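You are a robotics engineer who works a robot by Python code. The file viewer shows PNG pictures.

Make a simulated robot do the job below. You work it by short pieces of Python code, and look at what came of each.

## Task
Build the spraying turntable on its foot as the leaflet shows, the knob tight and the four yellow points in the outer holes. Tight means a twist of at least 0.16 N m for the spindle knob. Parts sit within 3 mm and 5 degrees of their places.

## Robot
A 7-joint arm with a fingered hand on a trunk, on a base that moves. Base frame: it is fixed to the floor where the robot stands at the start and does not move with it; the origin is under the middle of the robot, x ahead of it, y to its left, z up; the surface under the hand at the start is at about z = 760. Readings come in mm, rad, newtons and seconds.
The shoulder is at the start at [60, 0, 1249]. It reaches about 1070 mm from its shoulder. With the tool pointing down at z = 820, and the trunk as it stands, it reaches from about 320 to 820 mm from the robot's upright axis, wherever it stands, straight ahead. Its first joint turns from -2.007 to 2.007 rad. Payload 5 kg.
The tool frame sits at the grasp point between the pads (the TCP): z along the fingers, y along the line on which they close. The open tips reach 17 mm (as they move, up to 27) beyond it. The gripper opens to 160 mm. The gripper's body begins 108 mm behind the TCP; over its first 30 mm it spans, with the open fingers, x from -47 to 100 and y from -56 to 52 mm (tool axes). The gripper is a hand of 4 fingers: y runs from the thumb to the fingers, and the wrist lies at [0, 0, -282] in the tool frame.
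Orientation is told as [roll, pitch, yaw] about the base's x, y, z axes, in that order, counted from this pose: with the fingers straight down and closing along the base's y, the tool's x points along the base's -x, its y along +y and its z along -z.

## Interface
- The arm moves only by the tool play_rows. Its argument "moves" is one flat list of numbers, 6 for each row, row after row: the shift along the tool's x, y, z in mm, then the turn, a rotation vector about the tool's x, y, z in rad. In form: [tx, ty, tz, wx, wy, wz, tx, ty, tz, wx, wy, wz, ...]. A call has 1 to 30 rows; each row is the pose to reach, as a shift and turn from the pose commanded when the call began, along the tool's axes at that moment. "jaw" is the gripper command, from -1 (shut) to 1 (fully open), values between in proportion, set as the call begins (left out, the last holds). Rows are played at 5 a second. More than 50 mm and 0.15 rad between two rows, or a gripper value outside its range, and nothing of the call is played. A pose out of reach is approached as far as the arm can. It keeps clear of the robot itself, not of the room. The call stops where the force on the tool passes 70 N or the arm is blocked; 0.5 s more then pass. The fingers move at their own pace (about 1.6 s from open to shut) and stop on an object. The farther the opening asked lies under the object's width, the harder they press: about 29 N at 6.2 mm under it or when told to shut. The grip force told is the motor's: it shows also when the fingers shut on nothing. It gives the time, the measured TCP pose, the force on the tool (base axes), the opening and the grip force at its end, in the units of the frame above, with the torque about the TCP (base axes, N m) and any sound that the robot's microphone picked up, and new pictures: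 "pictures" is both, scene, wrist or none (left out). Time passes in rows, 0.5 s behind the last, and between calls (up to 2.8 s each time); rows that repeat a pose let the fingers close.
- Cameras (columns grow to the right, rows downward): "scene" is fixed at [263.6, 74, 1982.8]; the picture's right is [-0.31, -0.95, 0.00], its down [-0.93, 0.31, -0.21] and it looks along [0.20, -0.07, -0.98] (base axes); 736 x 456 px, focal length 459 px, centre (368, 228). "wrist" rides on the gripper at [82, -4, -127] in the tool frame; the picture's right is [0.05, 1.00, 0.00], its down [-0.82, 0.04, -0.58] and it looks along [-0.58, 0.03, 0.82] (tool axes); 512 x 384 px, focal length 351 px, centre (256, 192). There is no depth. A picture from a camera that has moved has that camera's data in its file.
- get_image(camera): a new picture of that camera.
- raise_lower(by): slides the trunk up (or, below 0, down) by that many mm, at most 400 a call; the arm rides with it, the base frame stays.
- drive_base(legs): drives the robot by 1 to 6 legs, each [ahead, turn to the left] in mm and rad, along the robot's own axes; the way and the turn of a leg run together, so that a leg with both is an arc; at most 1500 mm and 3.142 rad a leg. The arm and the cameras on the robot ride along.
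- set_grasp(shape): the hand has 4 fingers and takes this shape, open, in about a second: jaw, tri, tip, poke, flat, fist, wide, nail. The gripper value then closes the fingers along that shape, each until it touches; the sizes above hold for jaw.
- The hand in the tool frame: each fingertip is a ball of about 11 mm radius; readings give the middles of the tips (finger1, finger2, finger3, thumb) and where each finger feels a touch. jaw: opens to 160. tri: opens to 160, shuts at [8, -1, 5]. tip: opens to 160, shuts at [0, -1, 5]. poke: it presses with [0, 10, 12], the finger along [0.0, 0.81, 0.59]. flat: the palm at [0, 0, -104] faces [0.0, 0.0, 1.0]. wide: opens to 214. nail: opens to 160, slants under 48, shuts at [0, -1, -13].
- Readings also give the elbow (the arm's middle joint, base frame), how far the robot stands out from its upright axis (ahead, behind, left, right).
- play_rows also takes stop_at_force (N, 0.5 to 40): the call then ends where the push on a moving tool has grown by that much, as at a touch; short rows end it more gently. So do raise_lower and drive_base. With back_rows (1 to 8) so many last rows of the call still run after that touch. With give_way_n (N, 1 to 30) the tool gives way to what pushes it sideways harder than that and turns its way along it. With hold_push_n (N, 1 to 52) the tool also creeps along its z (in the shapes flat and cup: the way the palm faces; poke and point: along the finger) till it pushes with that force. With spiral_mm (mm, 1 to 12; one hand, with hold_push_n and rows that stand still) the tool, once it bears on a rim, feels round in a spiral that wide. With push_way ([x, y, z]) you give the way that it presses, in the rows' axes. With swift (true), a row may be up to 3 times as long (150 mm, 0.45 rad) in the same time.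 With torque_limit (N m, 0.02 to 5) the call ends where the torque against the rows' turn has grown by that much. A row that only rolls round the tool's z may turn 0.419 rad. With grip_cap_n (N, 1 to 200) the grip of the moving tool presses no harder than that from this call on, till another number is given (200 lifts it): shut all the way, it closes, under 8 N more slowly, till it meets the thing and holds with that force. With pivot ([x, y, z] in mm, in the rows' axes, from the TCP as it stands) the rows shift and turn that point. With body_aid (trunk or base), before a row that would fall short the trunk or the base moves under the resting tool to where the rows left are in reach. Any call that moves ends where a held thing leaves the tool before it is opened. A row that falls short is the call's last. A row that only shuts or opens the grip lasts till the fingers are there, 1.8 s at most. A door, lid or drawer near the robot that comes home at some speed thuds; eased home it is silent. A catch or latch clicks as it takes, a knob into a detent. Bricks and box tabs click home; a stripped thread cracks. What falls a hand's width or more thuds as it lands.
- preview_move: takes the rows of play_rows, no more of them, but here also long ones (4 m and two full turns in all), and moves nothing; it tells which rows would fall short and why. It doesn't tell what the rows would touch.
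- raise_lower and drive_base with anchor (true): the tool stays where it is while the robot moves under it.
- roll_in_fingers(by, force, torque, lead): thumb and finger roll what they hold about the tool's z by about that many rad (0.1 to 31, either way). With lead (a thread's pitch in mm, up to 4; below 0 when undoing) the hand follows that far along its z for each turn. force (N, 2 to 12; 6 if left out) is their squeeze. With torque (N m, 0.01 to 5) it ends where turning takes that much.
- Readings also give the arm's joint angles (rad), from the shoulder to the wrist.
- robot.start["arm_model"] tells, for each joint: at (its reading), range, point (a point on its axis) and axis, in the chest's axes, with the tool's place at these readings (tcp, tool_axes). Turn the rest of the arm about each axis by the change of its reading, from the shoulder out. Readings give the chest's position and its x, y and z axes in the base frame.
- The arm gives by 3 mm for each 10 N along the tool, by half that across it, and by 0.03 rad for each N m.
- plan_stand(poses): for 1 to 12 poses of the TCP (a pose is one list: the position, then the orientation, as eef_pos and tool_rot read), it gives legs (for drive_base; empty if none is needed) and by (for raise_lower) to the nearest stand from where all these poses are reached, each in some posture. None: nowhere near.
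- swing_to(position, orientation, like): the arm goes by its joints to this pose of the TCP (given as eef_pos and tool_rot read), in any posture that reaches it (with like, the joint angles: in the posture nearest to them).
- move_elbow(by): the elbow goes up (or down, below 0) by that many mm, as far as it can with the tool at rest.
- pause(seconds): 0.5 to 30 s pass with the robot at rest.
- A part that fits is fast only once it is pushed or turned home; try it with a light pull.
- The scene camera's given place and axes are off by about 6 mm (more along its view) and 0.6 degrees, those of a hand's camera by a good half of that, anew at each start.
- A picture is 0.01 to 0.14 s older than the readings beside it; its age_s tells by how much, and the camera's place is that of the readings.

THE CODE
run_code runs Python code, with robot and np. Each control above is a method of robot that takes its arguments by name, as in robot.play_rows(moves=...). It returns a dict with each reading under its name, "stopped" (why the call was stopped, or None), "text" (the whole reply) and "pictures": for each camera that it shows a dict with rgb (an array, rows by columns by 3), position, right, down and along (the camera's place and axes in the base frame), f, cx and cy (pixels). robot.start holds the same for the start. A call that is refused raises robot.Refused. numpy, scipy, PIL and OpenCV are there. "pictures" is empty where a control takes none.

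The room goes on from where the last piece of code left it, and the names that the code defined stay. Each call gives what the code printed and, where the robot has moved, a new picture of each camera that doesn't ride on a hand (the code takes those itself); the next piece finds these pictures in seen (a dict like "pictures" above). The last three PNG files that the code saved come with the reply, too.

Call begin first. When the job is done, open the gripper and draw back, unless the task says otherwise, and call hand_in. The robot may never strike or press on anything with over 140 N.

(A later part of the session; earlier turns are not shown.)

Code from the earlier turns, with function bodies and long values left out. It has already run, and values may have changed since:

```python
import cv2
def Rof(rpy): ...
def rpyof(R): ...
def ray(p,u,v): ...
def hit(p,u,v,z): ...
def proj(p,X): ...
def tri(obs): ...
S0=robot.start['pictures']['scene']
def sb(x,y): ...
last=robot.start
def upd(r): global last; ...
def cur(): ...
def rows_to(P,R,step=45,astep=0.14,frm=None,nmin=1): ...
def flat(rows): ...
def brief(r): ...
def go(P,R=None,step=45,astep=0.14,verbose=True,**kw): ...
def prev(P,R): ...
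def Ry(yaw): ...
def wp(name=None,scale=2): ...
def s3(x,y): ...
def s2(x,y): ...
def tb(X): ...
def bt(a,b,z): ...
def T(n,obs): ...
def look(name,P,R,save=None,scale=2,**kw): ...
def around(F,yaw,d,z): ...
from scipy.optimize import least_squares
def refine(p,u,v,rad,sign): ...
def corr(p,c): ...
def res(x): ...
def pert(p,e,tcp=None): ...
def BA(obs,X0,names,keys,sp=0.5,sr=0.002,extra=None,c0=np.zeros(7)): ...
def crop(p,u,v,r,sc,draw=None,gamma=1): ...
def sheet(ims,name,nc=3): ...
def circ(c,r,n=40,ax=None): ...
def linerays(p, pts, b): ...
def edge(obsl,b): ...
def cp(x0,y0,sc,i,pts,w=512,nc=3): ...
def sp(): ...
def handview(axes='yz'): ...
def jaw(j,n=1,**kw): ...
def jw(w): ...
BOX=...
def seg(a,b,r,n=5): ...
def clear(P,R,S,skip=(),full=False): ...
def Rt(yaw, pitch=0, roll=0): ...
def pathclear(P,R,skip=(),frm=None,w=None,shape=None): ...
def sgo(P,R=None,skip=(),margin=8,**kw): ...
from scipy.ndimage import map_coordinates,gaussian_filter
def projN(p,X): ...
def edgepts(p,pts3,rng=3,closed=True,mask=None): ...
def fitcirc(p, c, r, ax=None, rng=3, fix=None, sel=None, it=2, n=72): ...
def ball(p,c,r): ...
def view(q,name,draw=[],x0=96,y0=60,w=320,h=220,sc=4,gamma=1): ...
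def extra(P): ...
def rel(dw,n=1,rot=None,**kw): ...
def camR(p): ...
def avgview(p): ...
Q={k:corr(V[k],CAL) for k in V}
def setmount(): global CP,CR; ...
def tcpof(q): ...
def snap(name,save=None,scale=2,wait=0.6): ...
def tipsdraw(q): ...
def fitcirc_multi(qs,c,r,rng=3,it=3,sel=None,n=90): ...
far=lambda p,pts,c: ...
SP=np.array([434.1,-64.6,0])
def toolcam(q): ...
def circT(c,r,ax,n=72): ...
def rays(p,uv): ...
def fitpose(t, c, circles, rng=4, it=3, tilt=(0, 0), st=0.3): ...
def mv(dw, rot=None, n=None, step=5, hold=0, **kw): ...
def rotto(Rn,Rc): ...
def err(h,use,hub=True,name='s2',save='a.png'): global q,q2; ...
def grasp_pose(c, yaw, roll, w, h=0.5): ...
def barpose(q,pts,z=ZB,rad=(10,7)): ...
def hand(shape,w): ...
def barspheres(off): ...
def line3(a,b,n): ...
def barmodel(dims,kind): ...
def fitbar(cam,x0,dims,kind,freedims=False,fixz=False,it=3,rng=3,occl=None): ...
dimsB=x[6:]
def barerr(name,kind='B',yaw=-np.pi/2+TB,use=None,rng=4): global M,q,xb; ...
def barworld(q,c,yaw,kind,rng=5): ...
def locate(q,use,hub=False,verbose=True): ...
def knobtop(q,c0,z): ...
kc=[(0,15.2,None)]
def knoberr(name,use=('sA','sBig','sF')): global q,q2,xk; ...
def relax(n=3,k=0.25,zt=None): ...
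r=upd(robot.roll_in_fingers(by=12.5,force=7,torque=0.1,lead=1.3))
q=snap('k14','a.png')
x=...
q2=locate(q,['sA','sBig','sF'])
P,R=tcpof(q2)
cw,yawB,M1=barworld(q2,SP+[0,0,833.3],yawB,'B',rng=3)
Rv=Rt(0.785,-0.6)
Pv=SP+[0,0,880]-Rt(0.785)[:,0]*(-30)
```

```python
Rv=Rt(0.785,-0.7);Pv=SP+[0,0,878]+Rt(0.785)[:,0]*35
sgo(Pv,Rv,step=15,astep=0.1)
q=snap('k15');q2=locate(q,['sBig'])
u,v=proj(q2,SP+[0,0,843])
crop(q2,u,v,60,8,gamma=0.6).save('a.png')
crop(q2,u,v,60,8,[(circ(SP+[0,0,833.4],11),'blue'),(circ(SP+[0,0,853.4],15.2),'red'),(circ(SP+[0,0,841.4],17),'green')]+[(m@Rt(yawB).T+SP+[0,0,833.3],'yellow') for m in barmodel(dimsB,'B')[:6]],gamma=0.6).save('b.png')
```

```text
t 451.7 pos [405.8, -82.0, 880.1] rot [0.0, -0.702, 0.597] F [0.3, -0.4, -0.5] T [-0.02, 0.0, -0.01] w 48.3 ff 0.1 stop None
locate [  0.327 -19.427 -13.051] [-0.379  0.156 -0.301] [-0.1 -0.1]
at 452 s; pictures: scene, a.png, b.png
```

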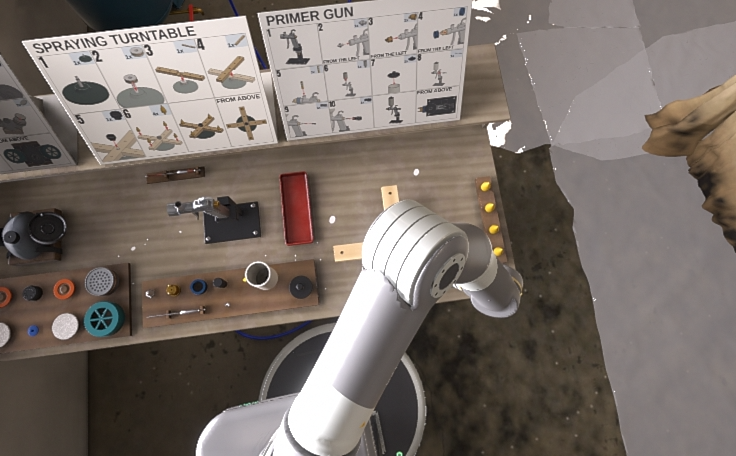

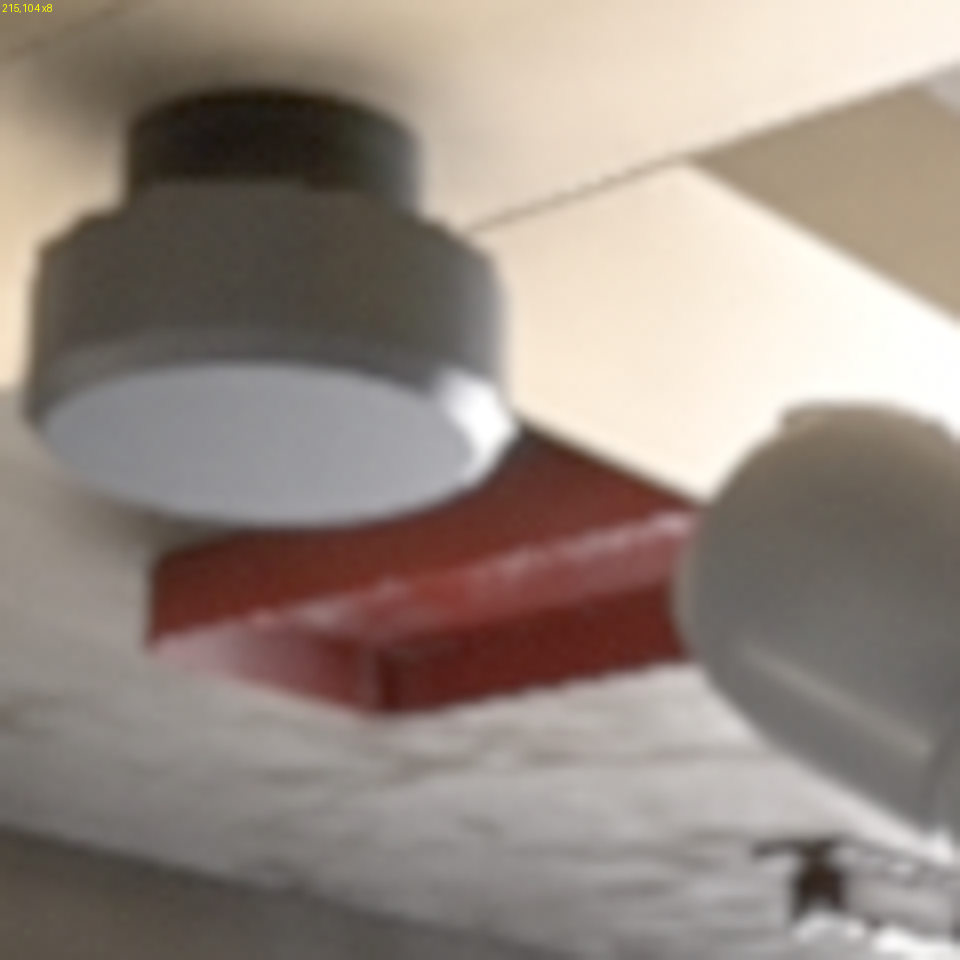

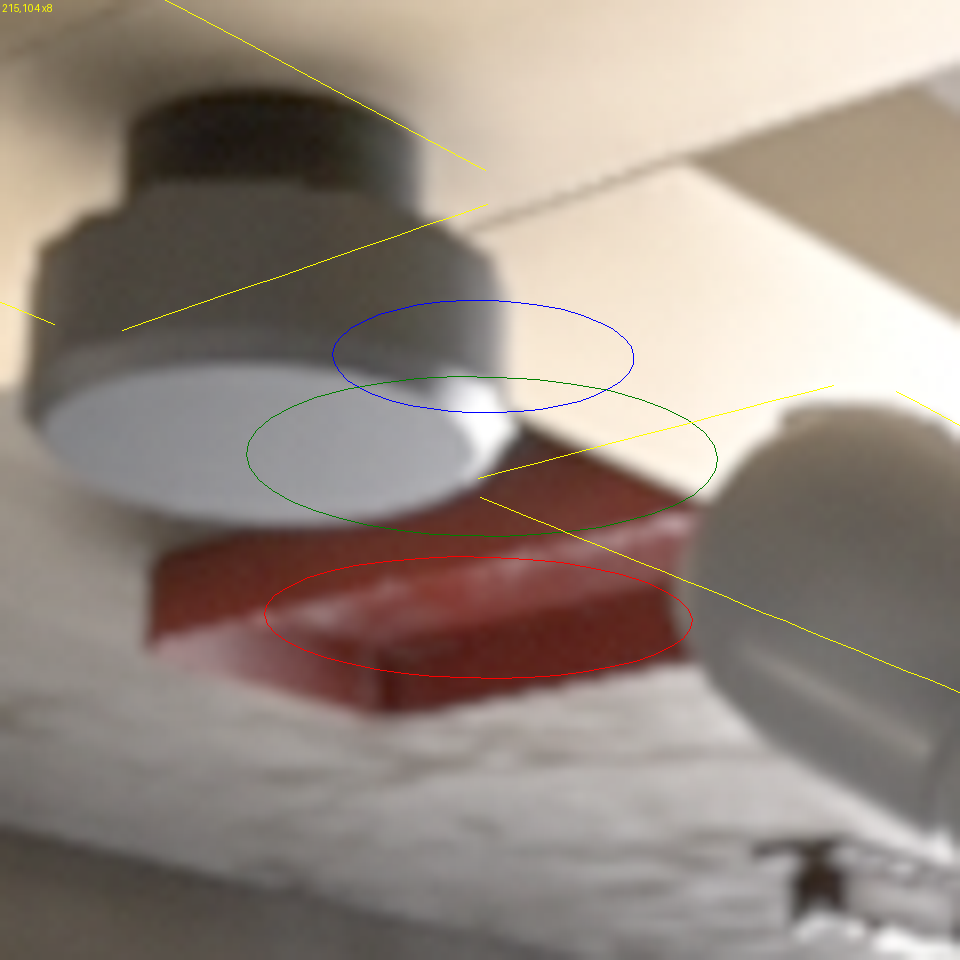

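```python
ZX=833.3
def crossmodel(yaw):
    M=[]
    for k in range(4):
        Rm=Rt(yaw+k*np.pi/2)
        for m in [line3((26,20,0),(150,20,0),30),line3((26,-20,0),(150,-20,0),30),circT((70,0,0),4.1,(0,0,1),16),circT((140,0,0),4.1,(0,0,1),16),line3((160,-16,0),(160,16,0),8)]:
            M.append(m@Rm.T+SP+[0,0,ZX])
    return M
def woodmask(q):
    a=q['rgb'].astype(float);m=((a[...,0]-a[...,2])/(a[...,0]+1)>0.2)|((a[...,0]>215)&(a[...,0]-a[...,2]>12))
    return cv2.dilate(m.astype(np.uint8),np.ones((5,5)))>0
def loc_cross(q,yaw,rng=4,it=3,syaw=0.02,verbose=True):
    x=np.r_[np.zeros(6),yaw];wm=woodmask(q)
    for _ in range(it):
        p=pert(q,x[:6]);D=[]
        for m in crossmodel(x[6]):
            u0=projN(p,m);t_=np.gradient(u0,axis=0);t_/=np.linalg.norm(t_,axis=1)[:,None];n_=np.c_[-t_[:,1],t_[:,0]]
            uv,g,ok=edgepts(p,m,rng);ok&=(u0[:,0]>4)&(u0[:,0]<507)&(u0[:,1]>4)&(u0[:,1]<379)&(g>5)&((m-p['position'])@p['along']>10)
            ui=np.clip(np.nan_to_num(u0).round().astype(int),0,[511,383]);ok&=wm[ui[:,1],ui[:,0]]
            D.append((uv,n_,ok))
        def res(x):
            p=pert(q,x[:6])
            return np.r_[np.concatenate([((projN(p,m)-uv)*n_).sum(1)[ok] for m,(uv,n_,ok) in zip(crossmodel(x[6]),D)])/0.6,x[:3]/0.8,x[3:6]/0.001,(x[6]-yaw)/syaw]
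        nn=sum(d[2].sum() for d in D)
        def rho(z):
            r=np.array([np.log1p(z*3)/3,1/(1+3*z),-3/(1+3*z)**2]);r[:,nn:]=np.array([z[nn:],np.ones(7),np.zeros(7)]);return r
        s=least_squares(res,x,loss=rho,x_scale=[1,1,1,1e-3,1e-3,1e-3,1e-2]);x=s.x;rng=max(2,rng-1)
    if verbose: print('loc_cross',x[:3],x[3:6]*1000,'yaw',round(x[6],4),nn,round(np.median(abs(s.fun[:nn]))*0.6,2))
    return pert(q,x[:6]),x[6]
yawX=yawB+np.pi/2
q2,_=loc_cross(q,yawX)
u,v=proj(q2,SP+[0,0,843])
print(fitcirc(q2,SP+[0,0,855],15.2,rng=3))
for z in (853.5,854.5,855.5,856.5): print(z,fitcirc(q2,SP+[0,0,z],15.2,rng=5,it=3))
print('hub near edge z',[ (z,np.linalg.norm((hit(q2,215+268/8-0.5,104+88/8-0.5,z)-SP)[:2])) for z in (833.3,834.3,835.3)], 'hub r',(420-124)/16/q2['f']*((SP+[0,0,838]-q2['position'])@q2['along']))
crop(q2,u,v,60,8,[(circ(SP+[0,0,833.3],11),'blue'),(circ(SP+[0,0,853.3],15.2),'red'),(circ(SP+[0,0,841.3],17),'green')]+[(m,'yellow') for m in crossmodel(yawX)],gamma=0.6).save('b.png')
```

```text
loc_cross [-0.525 -0.906 -0.953] [-0.152 -0.007 -0.029] yaw -0.0061 216 0.19
(array([438.03 , -61.725, 855.   ]), np.float64(16.006421800018483), np.float64(0.15909749224752368), np.int64(67))
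853.5 (array([441.482, -59.388, 853.5  ]), np.float64(16.35947096473309), np.float64(0.1873402644480695), np.int64(70))
854.5 (array([439.181, -60.964, 854.5  ]), np.float64(16.1154294051594), np.float64(0.17668192100378288), np.int64(70))
855.5 (array([436.89 , -62.535, 855.5  ]), np.float64(15.884388569568289), np.float64(0.17162842176780124), np.int64(70))
856.5 (array([434.597, -64.107, 856.5  ]), np.float64(15.648048994272843), np.float64(0.16822632254671088), np.int64(70))
hub near edge z [(833.3, np.float64(7.514574919473748)), (834.3, np.float64(9.4695172725771)), (835.3, np.float64(11.427071268104212))] hub r 10.406996326099344
at 452 s; pictures: b.png
```

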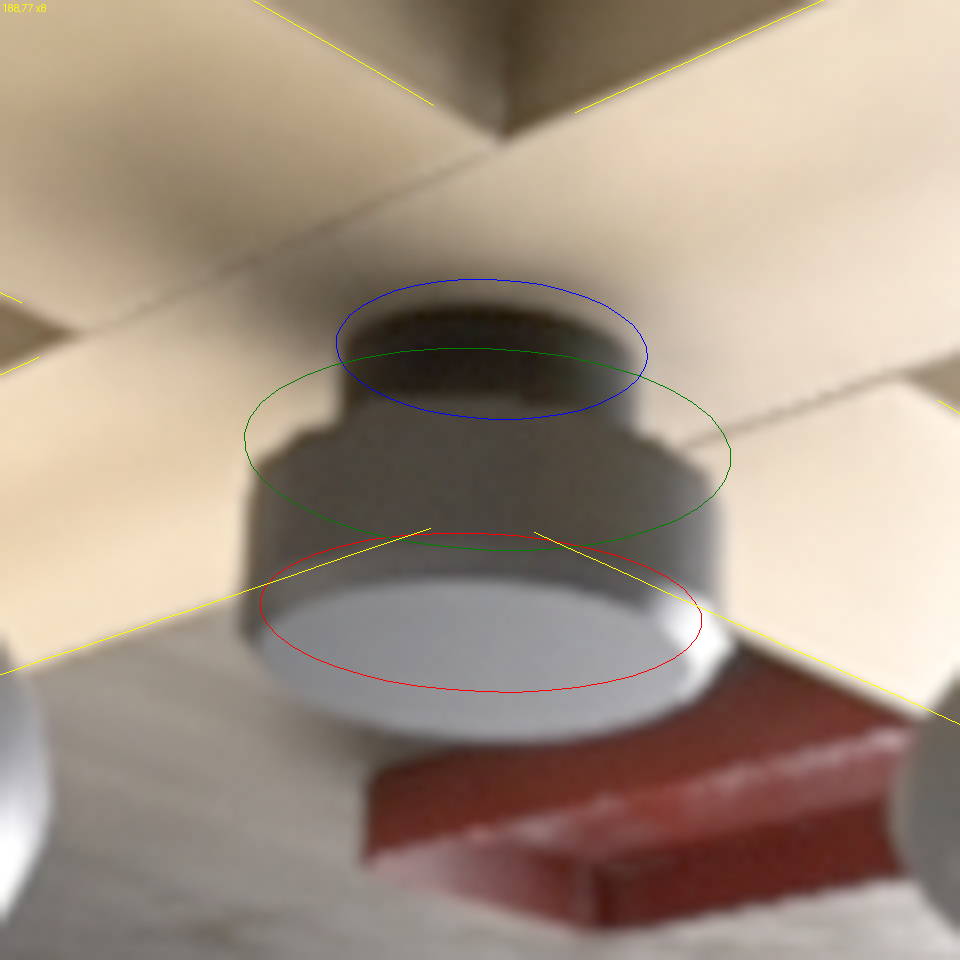

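```python
sgo(SP+[0,0,900],Rt(0.785),step=15,astep=0.1)
sgo(SP+[0,0,900],Rt(0.785+np.pi/2),astep=0.14)
Rk2=Rt(0.785+np.pi/2)
go(SP+[0,0,866]+Rk2[:,1]*1.5,Rk2,step=8)
q=snap('k16');q2,_=loc_cross(q,yawX);P,R=tcpof(q2);print(R.T@(SP+[0,0,856.7]-P),last['joint angles'])
print(fitcirc(q2,SP+[0,0,856.7],15.3,rng=3))
dt=R.T@(SP+[0,0,856.7]-P)
mv(R@(dt-[0,-1.7,-2.0]),step=3)
q=snap('k17','a.png');q2,_=loc_cross(q,yawX);P,R=tcpof(q2);dt=R.T@(SP+[0,0,856.7]-P);print(dt)
```

```text
t 454.4 pos [433.9, -67.3, 899.8] rot [-0.001, 0.002, 0.603] F [-0.5, 0.1, 0.6] T [0.02, 0.0, -0.01] w 48.3 ff 0.1 stop None
t 457.2 pos [435.2, -62.9, 899.4] rot [0.0, 0.001, 2.17] F [0.6, -0.3, -0.3] T [0.03, 0.02, -0.01] w 48.3 ff 0.0 stop None
t 458.6 pos [432.2, -67.5, 865.8] rot [0.0, 0.0, 2.167] F [0.0, -0.8, -0.3] T [-0.02, -0.01, -0.01] w 48.3 ff 0.0 stop None
loc_cross [-0.362  0.741 -0.327] [-1.342 -0.846  0.016] yaw -0.0075 205 0.2
[-1.676 -4.256  8.847] [0.178, 0.831, -0.49, 2.065, 0.749, 0.539, 0.951]
(array([434.155, -64.867, 856.7  ]), np.float64(14.88724949235949), np.float64(0.06826386292839803), np.int64(64))
t 460.4 pos [433.4, -62.8, 856.1] rot [0.0, 0.0, 2.167] F [0.4, -0.7, 0.1] T [-0.01, 0.0, -0.04] w 48.3 ff 0.0 stop None
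loc_cross [-0.166 -1.183 -0.305] [-1.635 -0.687 -0.004] yaw -0.007 204 0.22
[ 1.178 -1.039 -1.529]
at 461 s; pictures: scene, a.png
```

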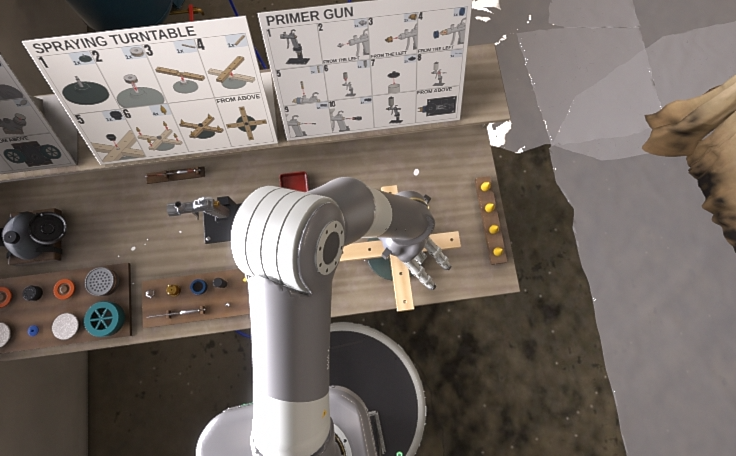

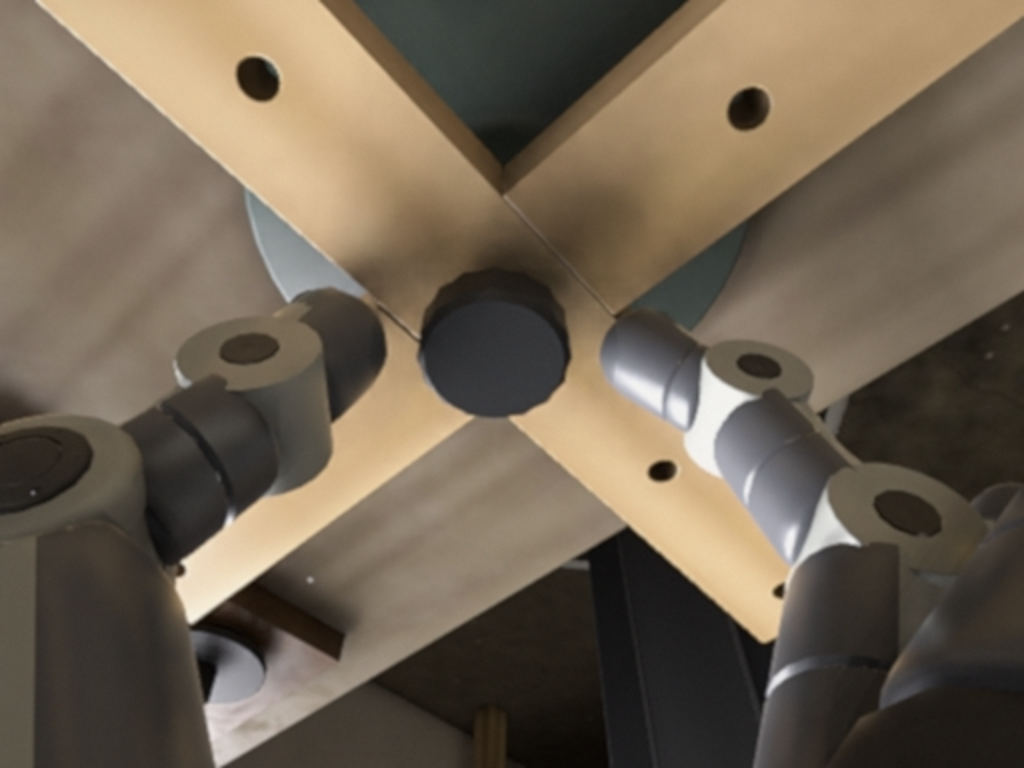

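```python
mv(R@[1.0,0.5,0.3],n=1)
r=jaw(jw(24),n=6,grip_cap_n=20);print(r.get('touch'))
relax()
def tq(n=5):
    T_=[];F_=[]
    for _ in range(n):
        r=upd(robot.pause(seconds=0.5));T_.append(r['torque']);F_.append(r['mean force'])
    return np.mean(T_,0),np.mean(F_,0)
q=snap('k18');t=toolcam(q);x,e=fitpose(t,[0,-2,-2],[(0,15.1,None)],rng=4,st=0.003);print(x)
pvk=[0.0,float(x[1]),0.]
T0,F0=tq();print('start',T0,F0)
tot=0
for i in range(8):
    r=upd(robot.play_rows(moves=[0,0,0,0,0,0.03,0,0,0,0,0,0.06],pivot=pvk));tot+=0.06
    T_,F_=tq(2);print(round(tot,2),T_,F_,r['tool_rot'],r.get('touch'),[l for l in r['text'].split('\n') if 'sound' in l or 'heard' in l])
    if T_[2]>0.2 or np.linalg.norm(F_)>6: break
q=snap('k19')
sheet([view(Q[k],None,x0=156,y0=100,w=200,h=130,sc=4,gamma=0.6) for k in ('k18','k19')],'a.png')
```

```text
t 461.4 pos [433.6, -63.7, 854.6] rot [0.0, 0.0, 2.167] F [-0.1, -0.1, -0.5] T [0.03, 0.04, 0.01] w 48.3 ff 0.2 stop None
jaw -0.7 w 31.6 ff 20.1 [[29.3, 99.3, 2.9], [-0.4, 23.8, 5.2], [-29.3, 103.0, 1.9], [0.2, -27.0, 3.5]] None
[None, [0.8, 15.4, 5.2], None, [-0.6, -17.9, 3.0]]
  F [0.44 0.62 0.04] [433.8, -63.4, 854.3] [-0.01, -0.01, -0.11]
[ 0.582 -1.556 -2.762  0.017  0.013]
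start [ 0.004  0.016 -0.1  ] [ 0.598  0.836 -0.018]
0.06 [-0.02   0.035  0.08 ] [-1.99   0.805 -1.66 ] [0.003, -0.001, 2.114] [None, [1.4, 16.4, 3.9], None, [-1.0, -17.3, 2.9]] []
0.12 [0.   0.05 0.25] [-0.565  3.075 -0.53 ] [-0.003, 0.003, 2.058] [None, [1.4, 16.6, 5.4], None, [-0.9, -16.0, 2.7]] []
at 472 s; pictures: scene, a.png
```

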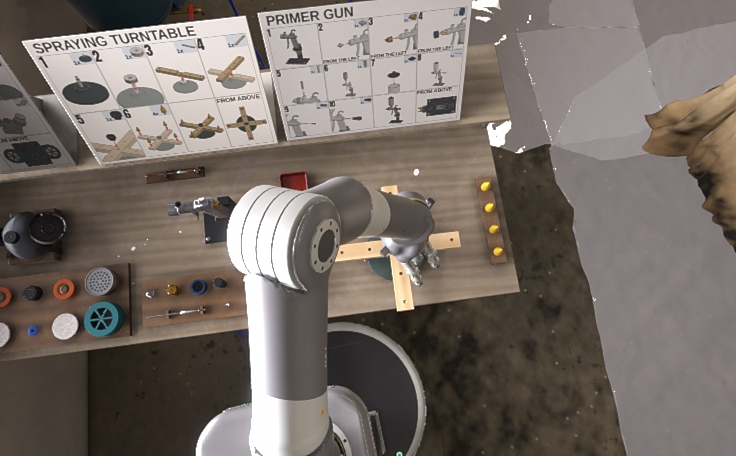

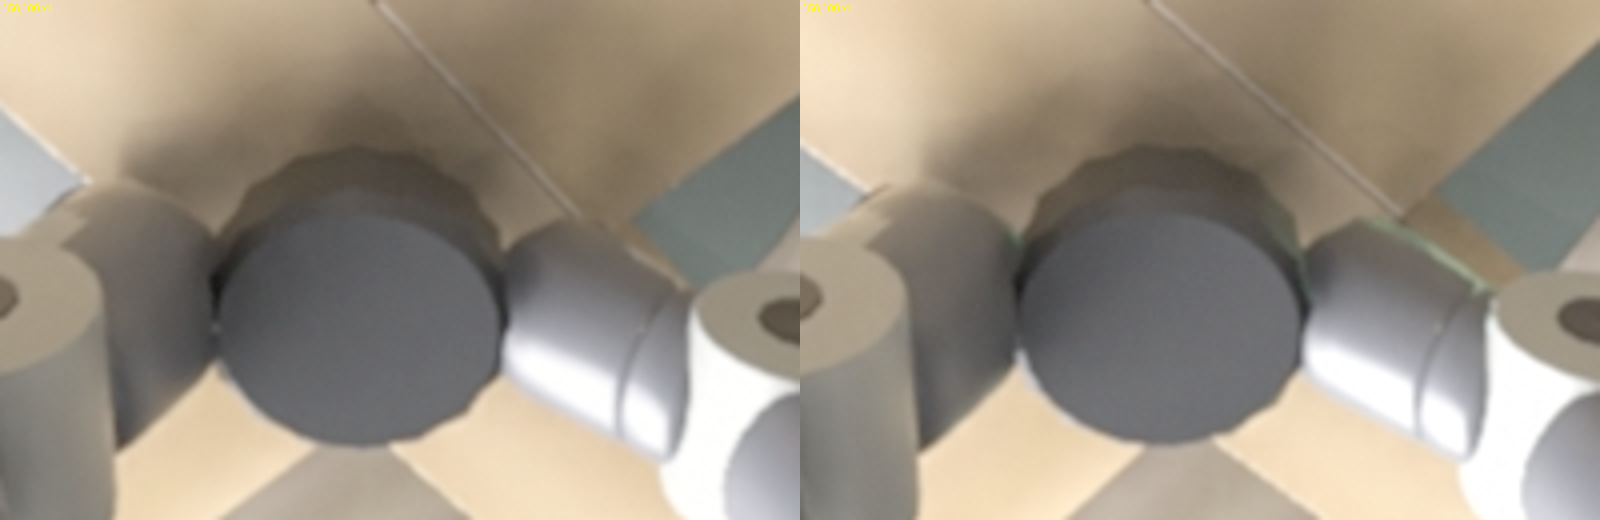

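```python
T_,F_=tq(8);print(T_,F_)
r=upd(robot.play_rows(moves=[0,0,0,0,0,0.012],pivot=pvk));print(r['text'])
T_,F_=tq(8);print(T_,F_)
r=jaw(jw(48),n=3,grip_cap_n=200);print(r['text'])
T_,F_=tq(6);print('free',T_,F_)
q=snap('k20');q2,yawX=loc_cross(q,yawX);print(fitcirc(q2,SP+[0,0,856.7],15.0,rng=3))
sheet([view(Q[k],None,x0=196,y0=120,w=100,h=100,sc=8,gamma=0.5) for k in ('k17','k20')],'a.png')
```

```text
[-0.014  0.034  0.246] [-0.55   3.047 -0.63 ]
time_s: 476.1
eef_pos: [434.1, -62.6, 853.8]
tool_rot: [0.0, 0.002, 2.052]
contact_force: [0.2, 1.6, -2.3]
torque: [0.0, 0.06, 0.26]
grip_width: 31.0
finger_force: 20.5
shape: tip
fingertips: [[29.3, 99.3, 2.9], [-0.4, 23.8, 5.2], [-29.3, 99.2, 2.9], [0.2, -27.0, 3.5]]
touch: [-, [0.7, 15.6, 5.0], -, [-1.2, -17.3, 3.1]]
joint angles: [0.166, 0.86, -0.494, 2.061, 0.812, 0.532, 1.026]
elbow: [390.4, 129.1, 1478.3]
joints allow a turn about the tool's z of: [2.443, -5.76]
trunk travel left (down, up): [-861.0, 129.0]
robot x, y, heading: [29.2, 240.1, -0.1]
stands out: [511.0, 302.0, 345.0, 353.0]
chest position: [27.2, 238.9, 1252.5]
chest axes: [[0.9947, -0.103, -0.0003], [0.103, 0.9947, 0.0], [0.0003, 0.0, 1.0]]
[-0.026  0.034  0.253] [-0.084  2.966 -2.345]
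jaw -0.4 w 49.4 ff 0.0 [[30.1, 122.9, -12.7], [-0.1, 32.9, 5.9], [-29.3, 125.0, -14.8], [0.2, -37.4, 4.0]] None
time_s: 482.0
eef_pos: [433.9, -63.7, 855.8]
tool_rot: [-0.001, 0.002, 2.043]
contact_force: [0.5, 0.0, -0.3]
mean force: [0.14, 0.41, -1.16]
torque: [-0.01, -0.01, -0.04]
grip_width: 49.4
finger_force: 0.0
shape: tip
fingertips: [[30.1, 122.9, -12.7], [-0.1, 32.9, 5.9], [-29.3, 125.0, -14.8], [0.2, -37.4, 4.0]]
joint angles: [0.162, 0.859, -0.499, 2.061, 0.81, 0.536, 1.033]
elbow: [385.5, 130.1, 1478.8]
joints allow a turn about the tool's z of: [2.443, -5.76]
trunk travel left (down, up): [-861.0, 129.0]
robot x, y, heading: [29.2, 240.1, -0.1]
stands out: [517.0, 302.0, 345.0, 367.0]
chest position: [26.9, 238.8, 1252.6]
chest axes: [[0.9947, -0.103, -0.0001], [0.103, 0.9947, 0.0], [0.0001, 0.0, 1.0]]
free [-0.002 -0.015 -0.005] [ 0.013 -0.09   0.017]
loc_cross [-1.097 -0.654  0.04 ] [-1.325 -0.525  0.003] yaw -0.0076 211 0.2
(array([434.138, -64.886, 856.7  ]), np.float64(14.894960841585132), np.float64(0.04694558437143748), np.int64(67))
at 486 s; pictures: scene, a.png
```

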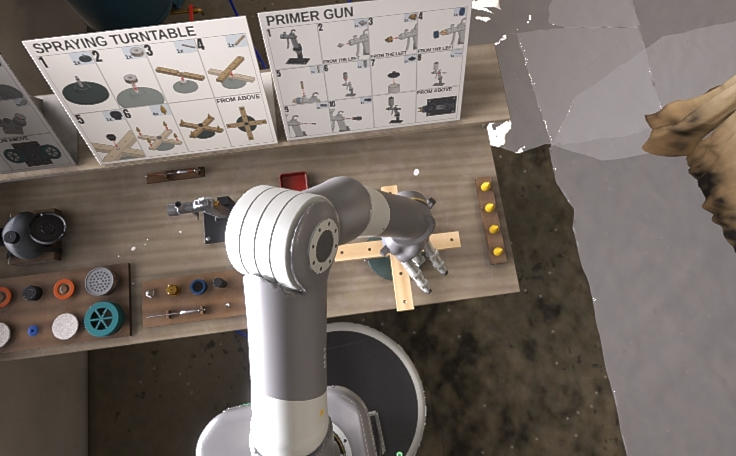

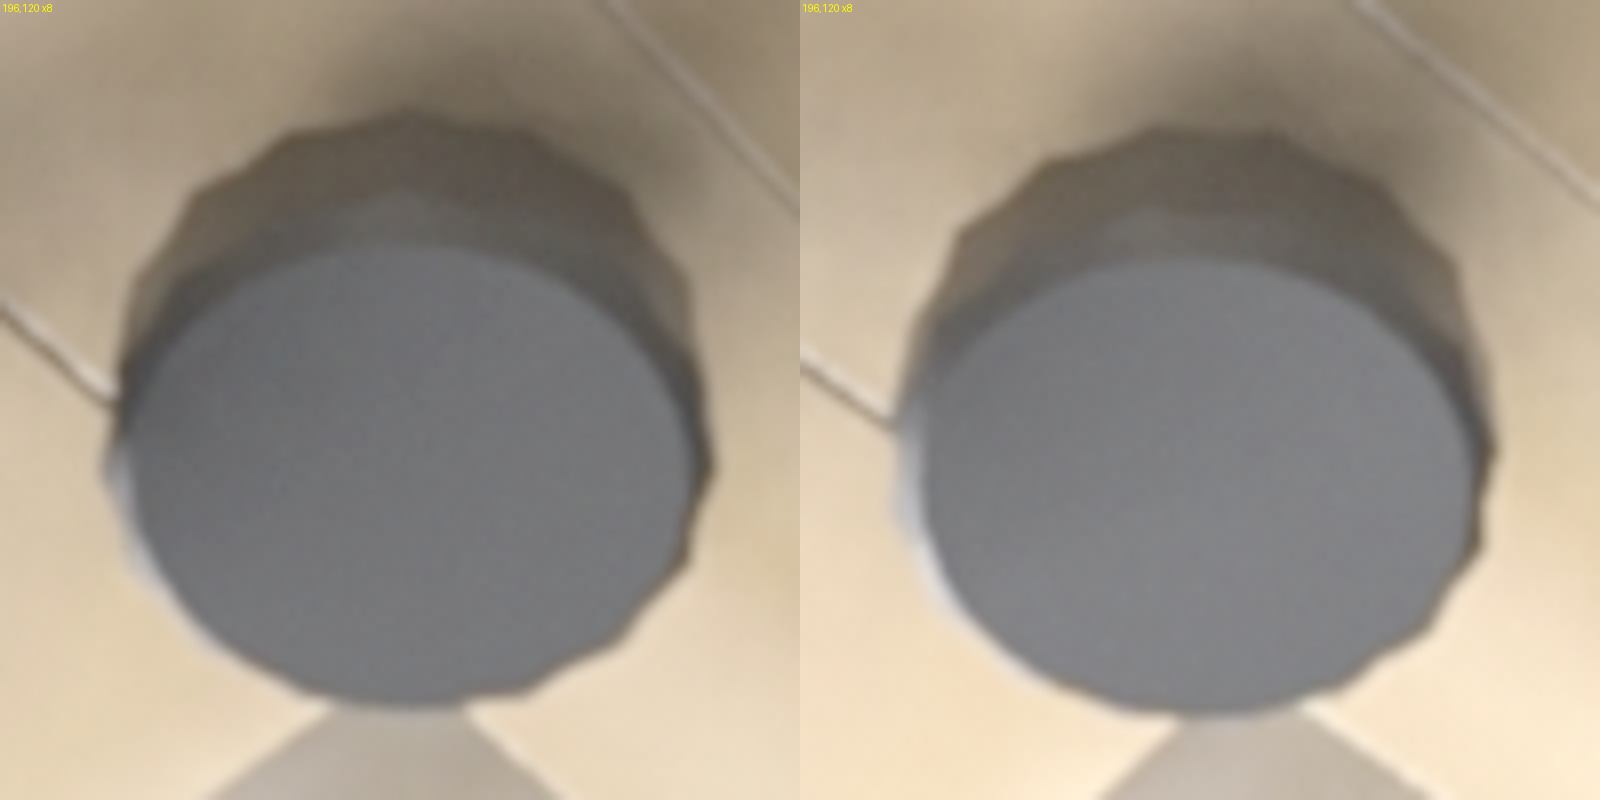

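```python
mv([0,0,70],step=12)
tips0=[T('tip%d'%i,[(Q['f2'],*s2(*a_)),(Q['c10'],*s2(*b_))]) for i,(a_,b_) in enumerate([((354,651),(411,751)),((441,674),(615,757))])]
print(tb(hit(S0,485,186,795)),tb(hit(S0,498,251,795)))
print(robot.preview_move(moves=flat([rows_to(bt(470,-100,950),Rt(0.8))[-1],rows_to(bt(490,-190,900),Rt(-np.pi/2))[-1]]))['text'])
print(last['joint angles'])
```

```text
t 488.0 pos [434.8, -64.7, 924.7] rot [-0.001, 0.002, 2.043] F [-0.4, -0.2, -0.3] T [0.0, -0.04, 0.02] w 49.4 ff 0.1 stop None
tip0 [ 402.991 -147.434  923.282] table [423.234 -70.79  923.282] [array([ -2.5, -17.7]), array([ 7.3, 20.9])]
tip1 [ 464.628 -337.677  821.236] table [ 518.814 -246.448  821.236] [array([-0.1, -0.1]), array([0.1, 0.1])]
[ 576.284 -241.948  795.   ] [ 396.798 -242.52   795.   ]
every row is in reach
fingertips at the last pose, as now bent (base frame): [[571.0, -269.0, 912.0], [478.0, -282.0, 893.0], [562.0, -329.0, 914.0], [408.0, -269.0, 895.0]]
[0.054, 0.73, -0.639, 2.093, 0.639, 0.674, 1.112]
at 488 s; pictures: scene
```

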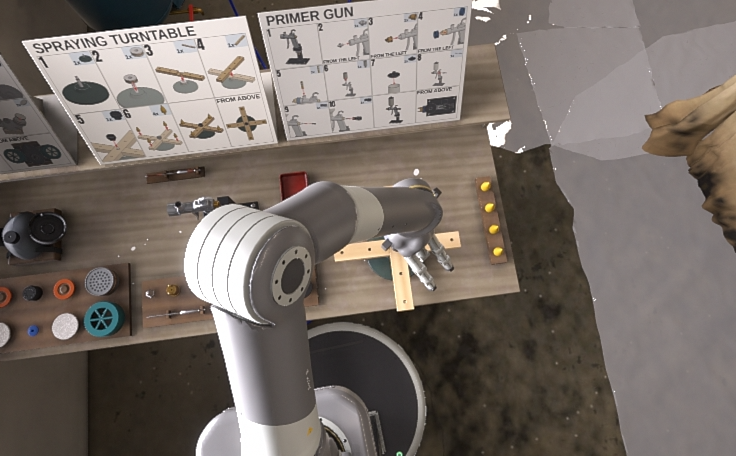

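```python
Rp=Rt(2.356)
PA=[398.,458.,518.5,578.5]
for i,a in enumerate(PA): BOX['pt%d'%i]=(a-11,a+11,-257,-233,700,823)
BOX['rack']=(365,612,-265,-225,700,782)
BOX['shelf']=(690,1000,-320,1500,921,946)
sgo(bt(480,-200,930),Rp,step=30)
sgo(bt(500,-255,870),Rp,step=20)
q=snap('p0','a.png',3)
Rv=Rt(2.0,-0.55)
sgo(bt(495,-275,850),Rv,step=15,astep=0.1)
q=snap('p1','b.png',3);print(last['text'])
```

```text
t 490.1 pos [434.9, -284.7, 927.9] rot [-0.004, -0.004, 2.163] F [0.2, 0.1, -0.1] T [-0.03, 0.0, -0.04] w 49.6 ff 0.0 stop None
t 491.7 pos [443.3, -341.4, 870.1] rot [0.005, -0.004, 2.171] F [-0.9, 0.0, 0.2] T [0.0, -0.04, -0.04] w 49.6 ff 0.1 stop None
Traceback (most recent call last):
  File "code88", line 11, in <module>
    sgo(bt(495,-275,850),Rv,step=15,astep=0.1)
    ~~~^^^^^^^^^^^^^^^^^^^^^^^^^^^^^^^^^^^^^^^
  File "code20", line 15, in sgo
    if not pv.startswith('every row'): raise Exception(pv)
                                       ^^^^^^^^^^^^^^^^^^^
Exception: would fall short: row 4, 5 (row 4: the arm is stretched; short by 5.0 mm and 0.122 rad; no clear posture reaches the last pose from here; it does with the base 300.0 mm ahead and 0.0 to the left; it does with the tool turned by [-0.279, -0.401, -0.192] rad about the base axes; with body_aid the robot looks for a place from which the rows are in reach)
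fingertips at the last pose, as now bent (base frame): [[324.0, -423.0, 847.0], [402.0, -367.0, 846.0], [310.0, -375.0, 880.0], [471.0, -351.0, 848.0]]
at 492 s; pictures: scene, a.png
```

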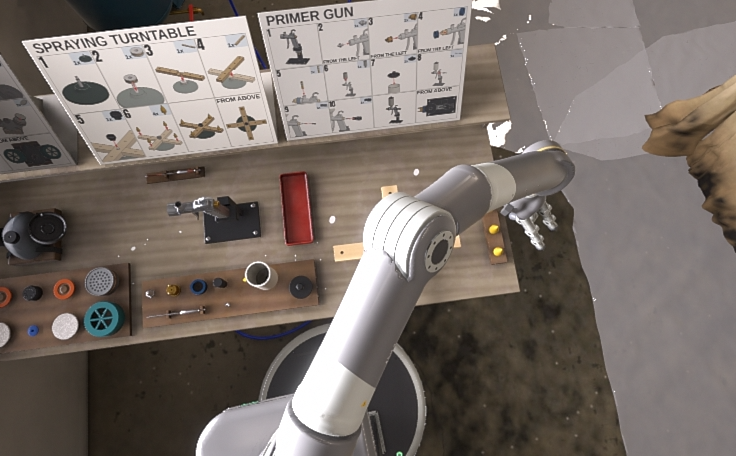

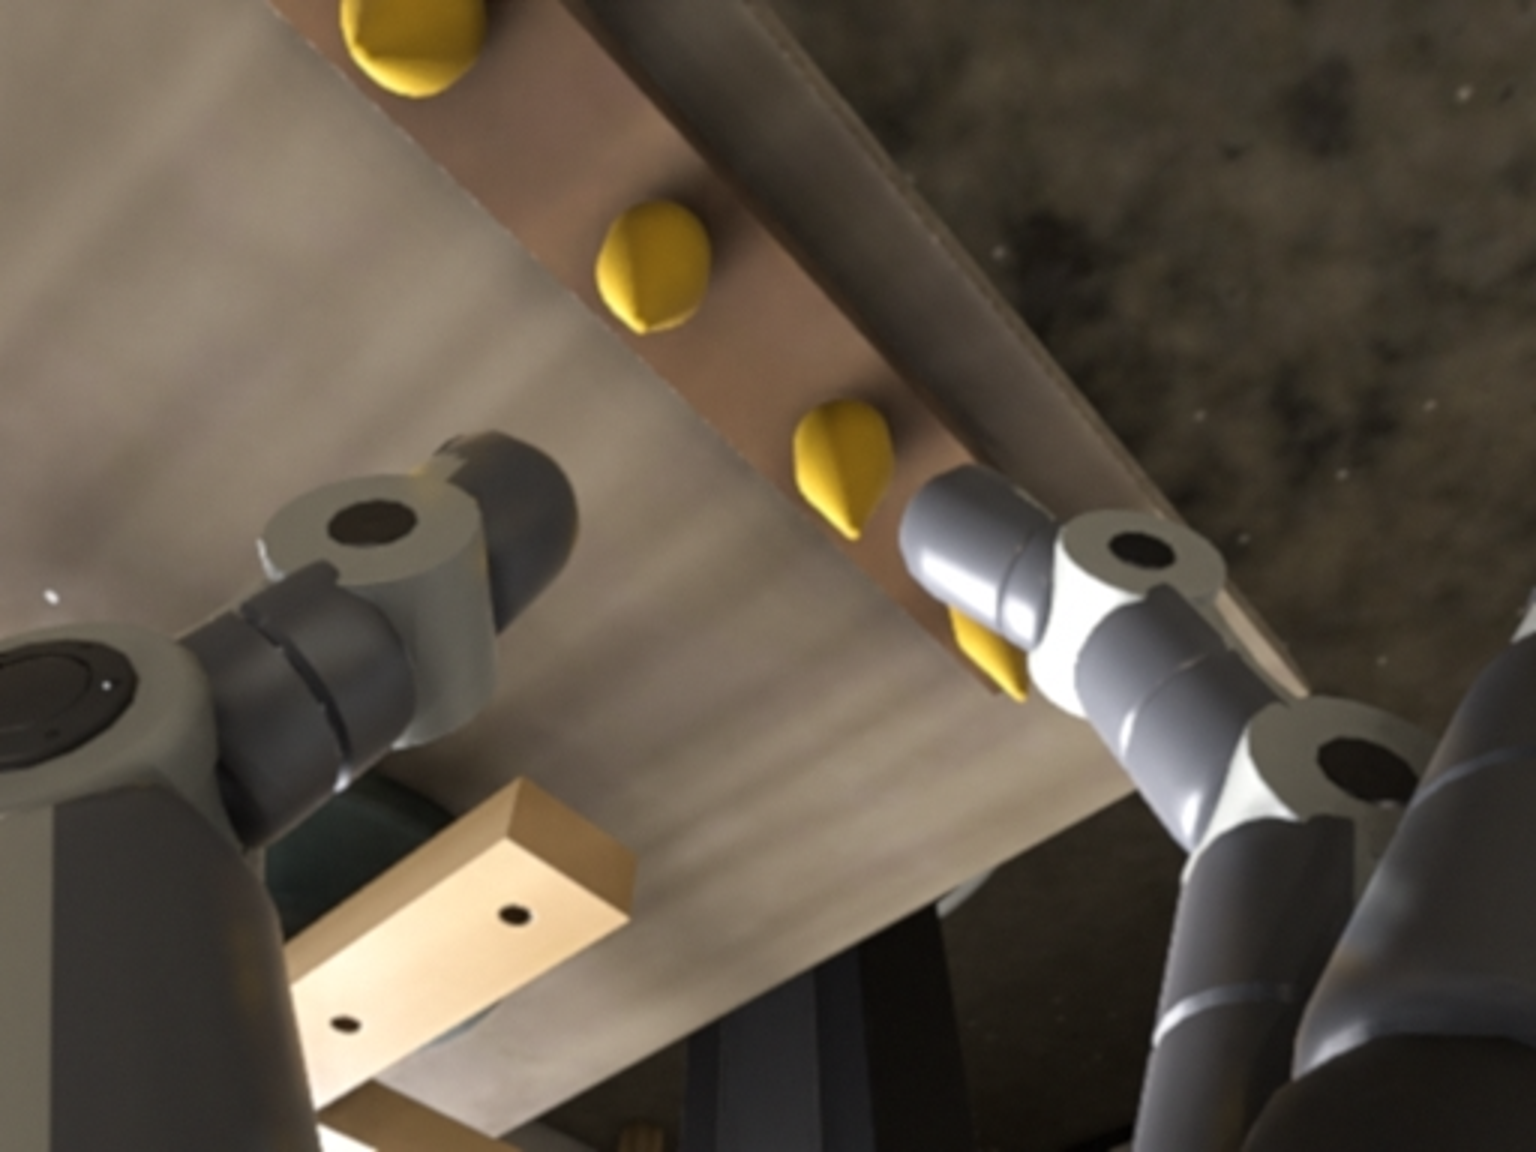

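```python
TP=[T('t0',[(Q['f2'],*s2(262,626)),(q,*s3(1023,698))]),
T('t1',[(Q['f2'],*s2(354,650)),(q,*s3(855,538))]),
T('t2',[(Q['f2'],*s2(441,673)),(Q['c10'],*s2(615,757)),(q,*s3(645,331))]),
T('t3',[(Q['f2'],*s2(524,693)),(q,*s3(358,36))])]
ims=[]
for k,i in [('c10',2),('c12',2),('f2',1),('f2',3),('p0',1),('p0',2)]:
    p=Q[k];X=TP[i];u,v=proj(p,X-[0,0,20])
    ims.append(crop(p,u,v,32,8,[(circ(np.r_[X[:2],z],r_),col) for z,r_,col in [(780,8,'blue'),(795,10,'red'),(821,1,'red')]]))
sheet(ims,'a.png')
```

```text
t0 [ 347.872 -319.292  817.861] table [ 400.669 -249.854  817.861] [array([-0.1,  0. ]), array([-0.1, -0.1])]
t1 [ 406.409 -329.622  818.348] table [ 460.107 -249.24   818.348] [array([ 0.1, -0. ]), array([0.1, 0.1])]
t2 [ 464.878 -340.91   819.063] table [ 519.655 -249.58   819.063] [array([-0.2,  0.3]), array([ 0.2, -0.4]), array([0.1, 0.2])]
t3 [ 525.648 -353.346  816.917] table [ 581.675 -250.625  816.917] [array([0.4, 0.1]), array([1.4, 0.7])]
at 492 s; pictures: a.png
```

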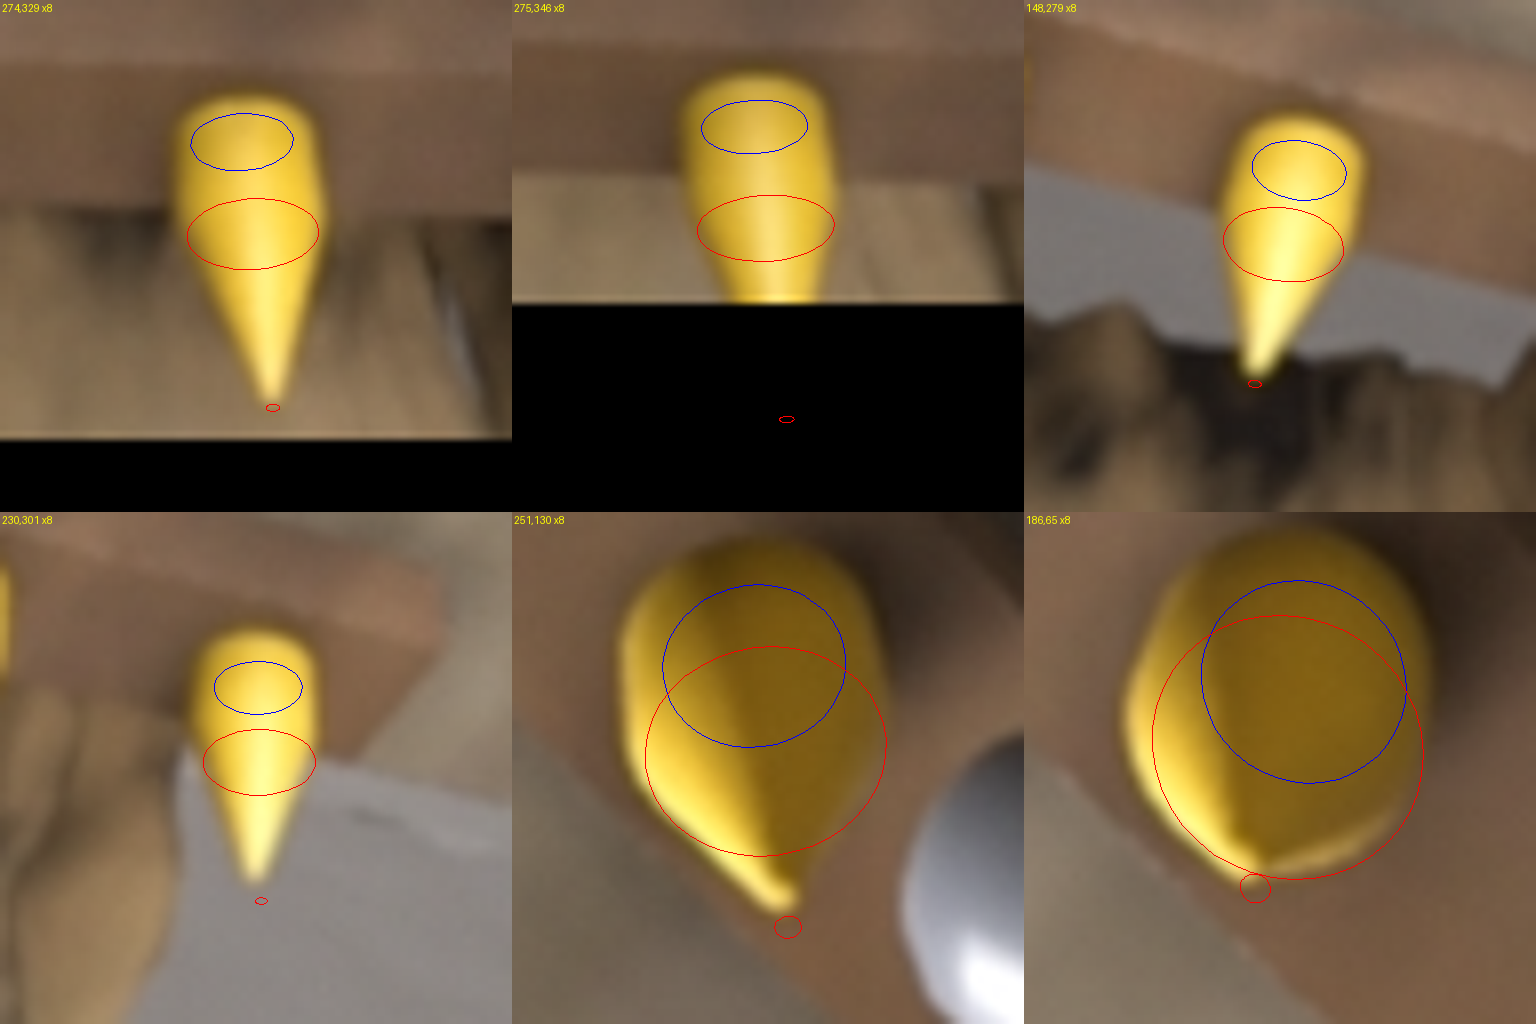

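```python
from scipy.spatial import ConvexHull
from skimage import measure
```

```text
Traceback (most recent call last):
  File "code90", line 3, in <module>
    from skimage import measure
ModuleNotFoundError: No module named 'skimage'
at 492 s; pictures: none, as the robot has not moved
```

```python
from scipy.spatial import ConvexHull
def ptrings(dim): 
    r,h1,h2,rt=dim;return [(0,r),(h1,r),(h2,rt)]
def pthull(cam,base,ax,dim):
    P_=np.vstack([circT(np.array(base)+np.array(ax)*h,r,ax,48)[:-1] for h,r in ptrings(dim)])
    uv=projN(cam,P_);return uv,ConvexHull(uv)
def hullpts(uv,H,n=90):
    v=uv[H.vertices];v=np.vstack([v,v[:1]]);s_=np.r_[0,np.cumsum(np.linalg.norm(np.diff(v,axis=0),axis=1))]
    t_=np.linspace(0,s_[-1],n+1)[:-1];return np.c_[np.interp(t_,s_,v[:,0]),np.interp(t_,s_,v[:,1])]
def yel(cam):
    a=cam['rgb'].astype(float);return (np.minimum(a[...,0],a[...,1]*1.15)-a[...,2])/(a[...,:2].mean(2)+25)
def yedges(cam,pts,rng):
    t=np.roll(pts,-1,0)-np.roll(pts,1,0);t/=np.linalg.norm(t,axis=1)[:,None];n=np.c_[t[:,1],-t[:,0]]
    if ((pts-pts.mean(0))*n).sum()<0: n=-n
    s_=np.arange(-rng-1.5,rng+1.51,0.1);P_=pts[:,None]+n[:,None]*s_[None,:,None]
    Y=map_coordinates(yel(cam),[P_[...,1],P_[...,0]],order=1,mode='nearest')
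    C=np.stack([map_coordinates(cam['rgb'][...,c].astype(float),[P_[...,1],P_[...,0]],order=3,mode='nearest') for c in range(3)],-1)
    gy=-np.gradient(gaussian_filter(Y,(0,4)),axis=1);i=gy[:,15:-15].argmax(1)+15;out=[];ok=[]
    for j in range(len(pts)):
        # refine on the colour mix between inside and outside
        a_,b_=C[j,max(0,i[j]-18)],C[j,min(len(s_)-1,i[j]+18)];d=(a_-b_);m=(C[j]-b_)@d/(d@d+1e-6)
        lo=max(0,i[j]-18);k=lo+np.argmax(m[lo:]<0.5);out.append(P_[j,k]);ok.append(gy[j,i[j]]>0.003 and Y[j,lo]>0.42 and 3<P_[j,k,0]<508 and 3<P_[j,k,1]<380)
    return np.array(out),np.array(ok)
def hdist(uv,H,E): return (E@H.equations[:,:2].T+H.equations[:,2]).max(1)
items=[('c10',2),('f2',0),('f2',1),('f2',2),('f2',3),('p0',1),('p0',2),('W0',1),('W0',2),('W0',3),('W1',2),('W1',3)]
x=np.r_[778,11,13,41,1.0,np.array(TP)[:,:2].ravel()];up=np.array([0,0,1.])
for it in range(3):
    D=[]
    for k,i in items:
        uv,H=pthull(Q[k],[x[5+2*i],x[6+2*i],x[0]],up,x[1:5]);E_,ok=yedges(Q[k],hullpts(uv,H),3 if it==0 else 2);D.append(E_[ok])
    def res(x): return np.concatenate([hdist(*pthull(Q[k],[x[5+2*i],x[6+2*i],x[0]],up,x[1:5]),E_) for (k,i),E_ in zip(items,D) if len(E_)])
    s=least_squares(res,x,loss='cauchy',f_scale=0.4);x=s.x;print(x[:5],np.median(abs(s.fun)),[len(d) for d in D])
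PDIM=x[1:5].copy();ZR=x[0];PXY=x[5:].reshape(4,2);print([tb(np.r_[p_,0]) for p_ in PXY])
ims=[]
for k,i in [('c10',2),('f2',0),('f2',1),('f2',3),('p0',1),('p0',2)]:
    p=Q[k];u,v=proj(p,TP[i]-[0,0,20]);ims.append(crop(p,u,v,32,8,[(circ(np.r_[PXY[i],ZR+h],r_),'red') for h,r_ in ptrings(PDIM)]))
sheet(ims,'a.png')
for n,k,pt in [('near edge','p0',s3(700,410)),('near edge','p0',s3(280,10)),('far edge','p0',s3(800,262)),('far edge','p0',s3(570,10)),('corner','p0',s3(995,693))]: print(n,tb(hit(Q[k],*pt,ZR)))
```

```text
[778.057  11.243  12.623  41.112   1.456] 0.27601389200111726 [90, 77, 86, 90, 69, 90, 90, 86, 85, 90, 90, 88]
[778.151  11.257  12.817  41.145   1.306] 0.2877222389831786 [90, 77, 87, 90, 72, 90, 90, 85, 84, 87, 90, 90]
[778.086  11.242  12.898  41.104   1.344] 0.2927124742006413 [90, 77, 87, 90, 72, 90, 90, 87, 84, 85, 90, 90]
[array([ 399.986, -249.318,    0.   ]), array([ 460.448, -249.059,    0.   ]), array([ 520.302, -249.098,    0.   ]), array([ 579.997, -248.439,    0.   ])]
near edge [ 488.933 -230.493  778.086]
near edge [ 599.403 -229.629  778.086]
far edge [ 499.491 -270.075  778.086]
far edge [ 563.55  -269.41   778.086]
corner [ 372.113 -230.968  778.086]
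at 492 s; pictures: a.png
```

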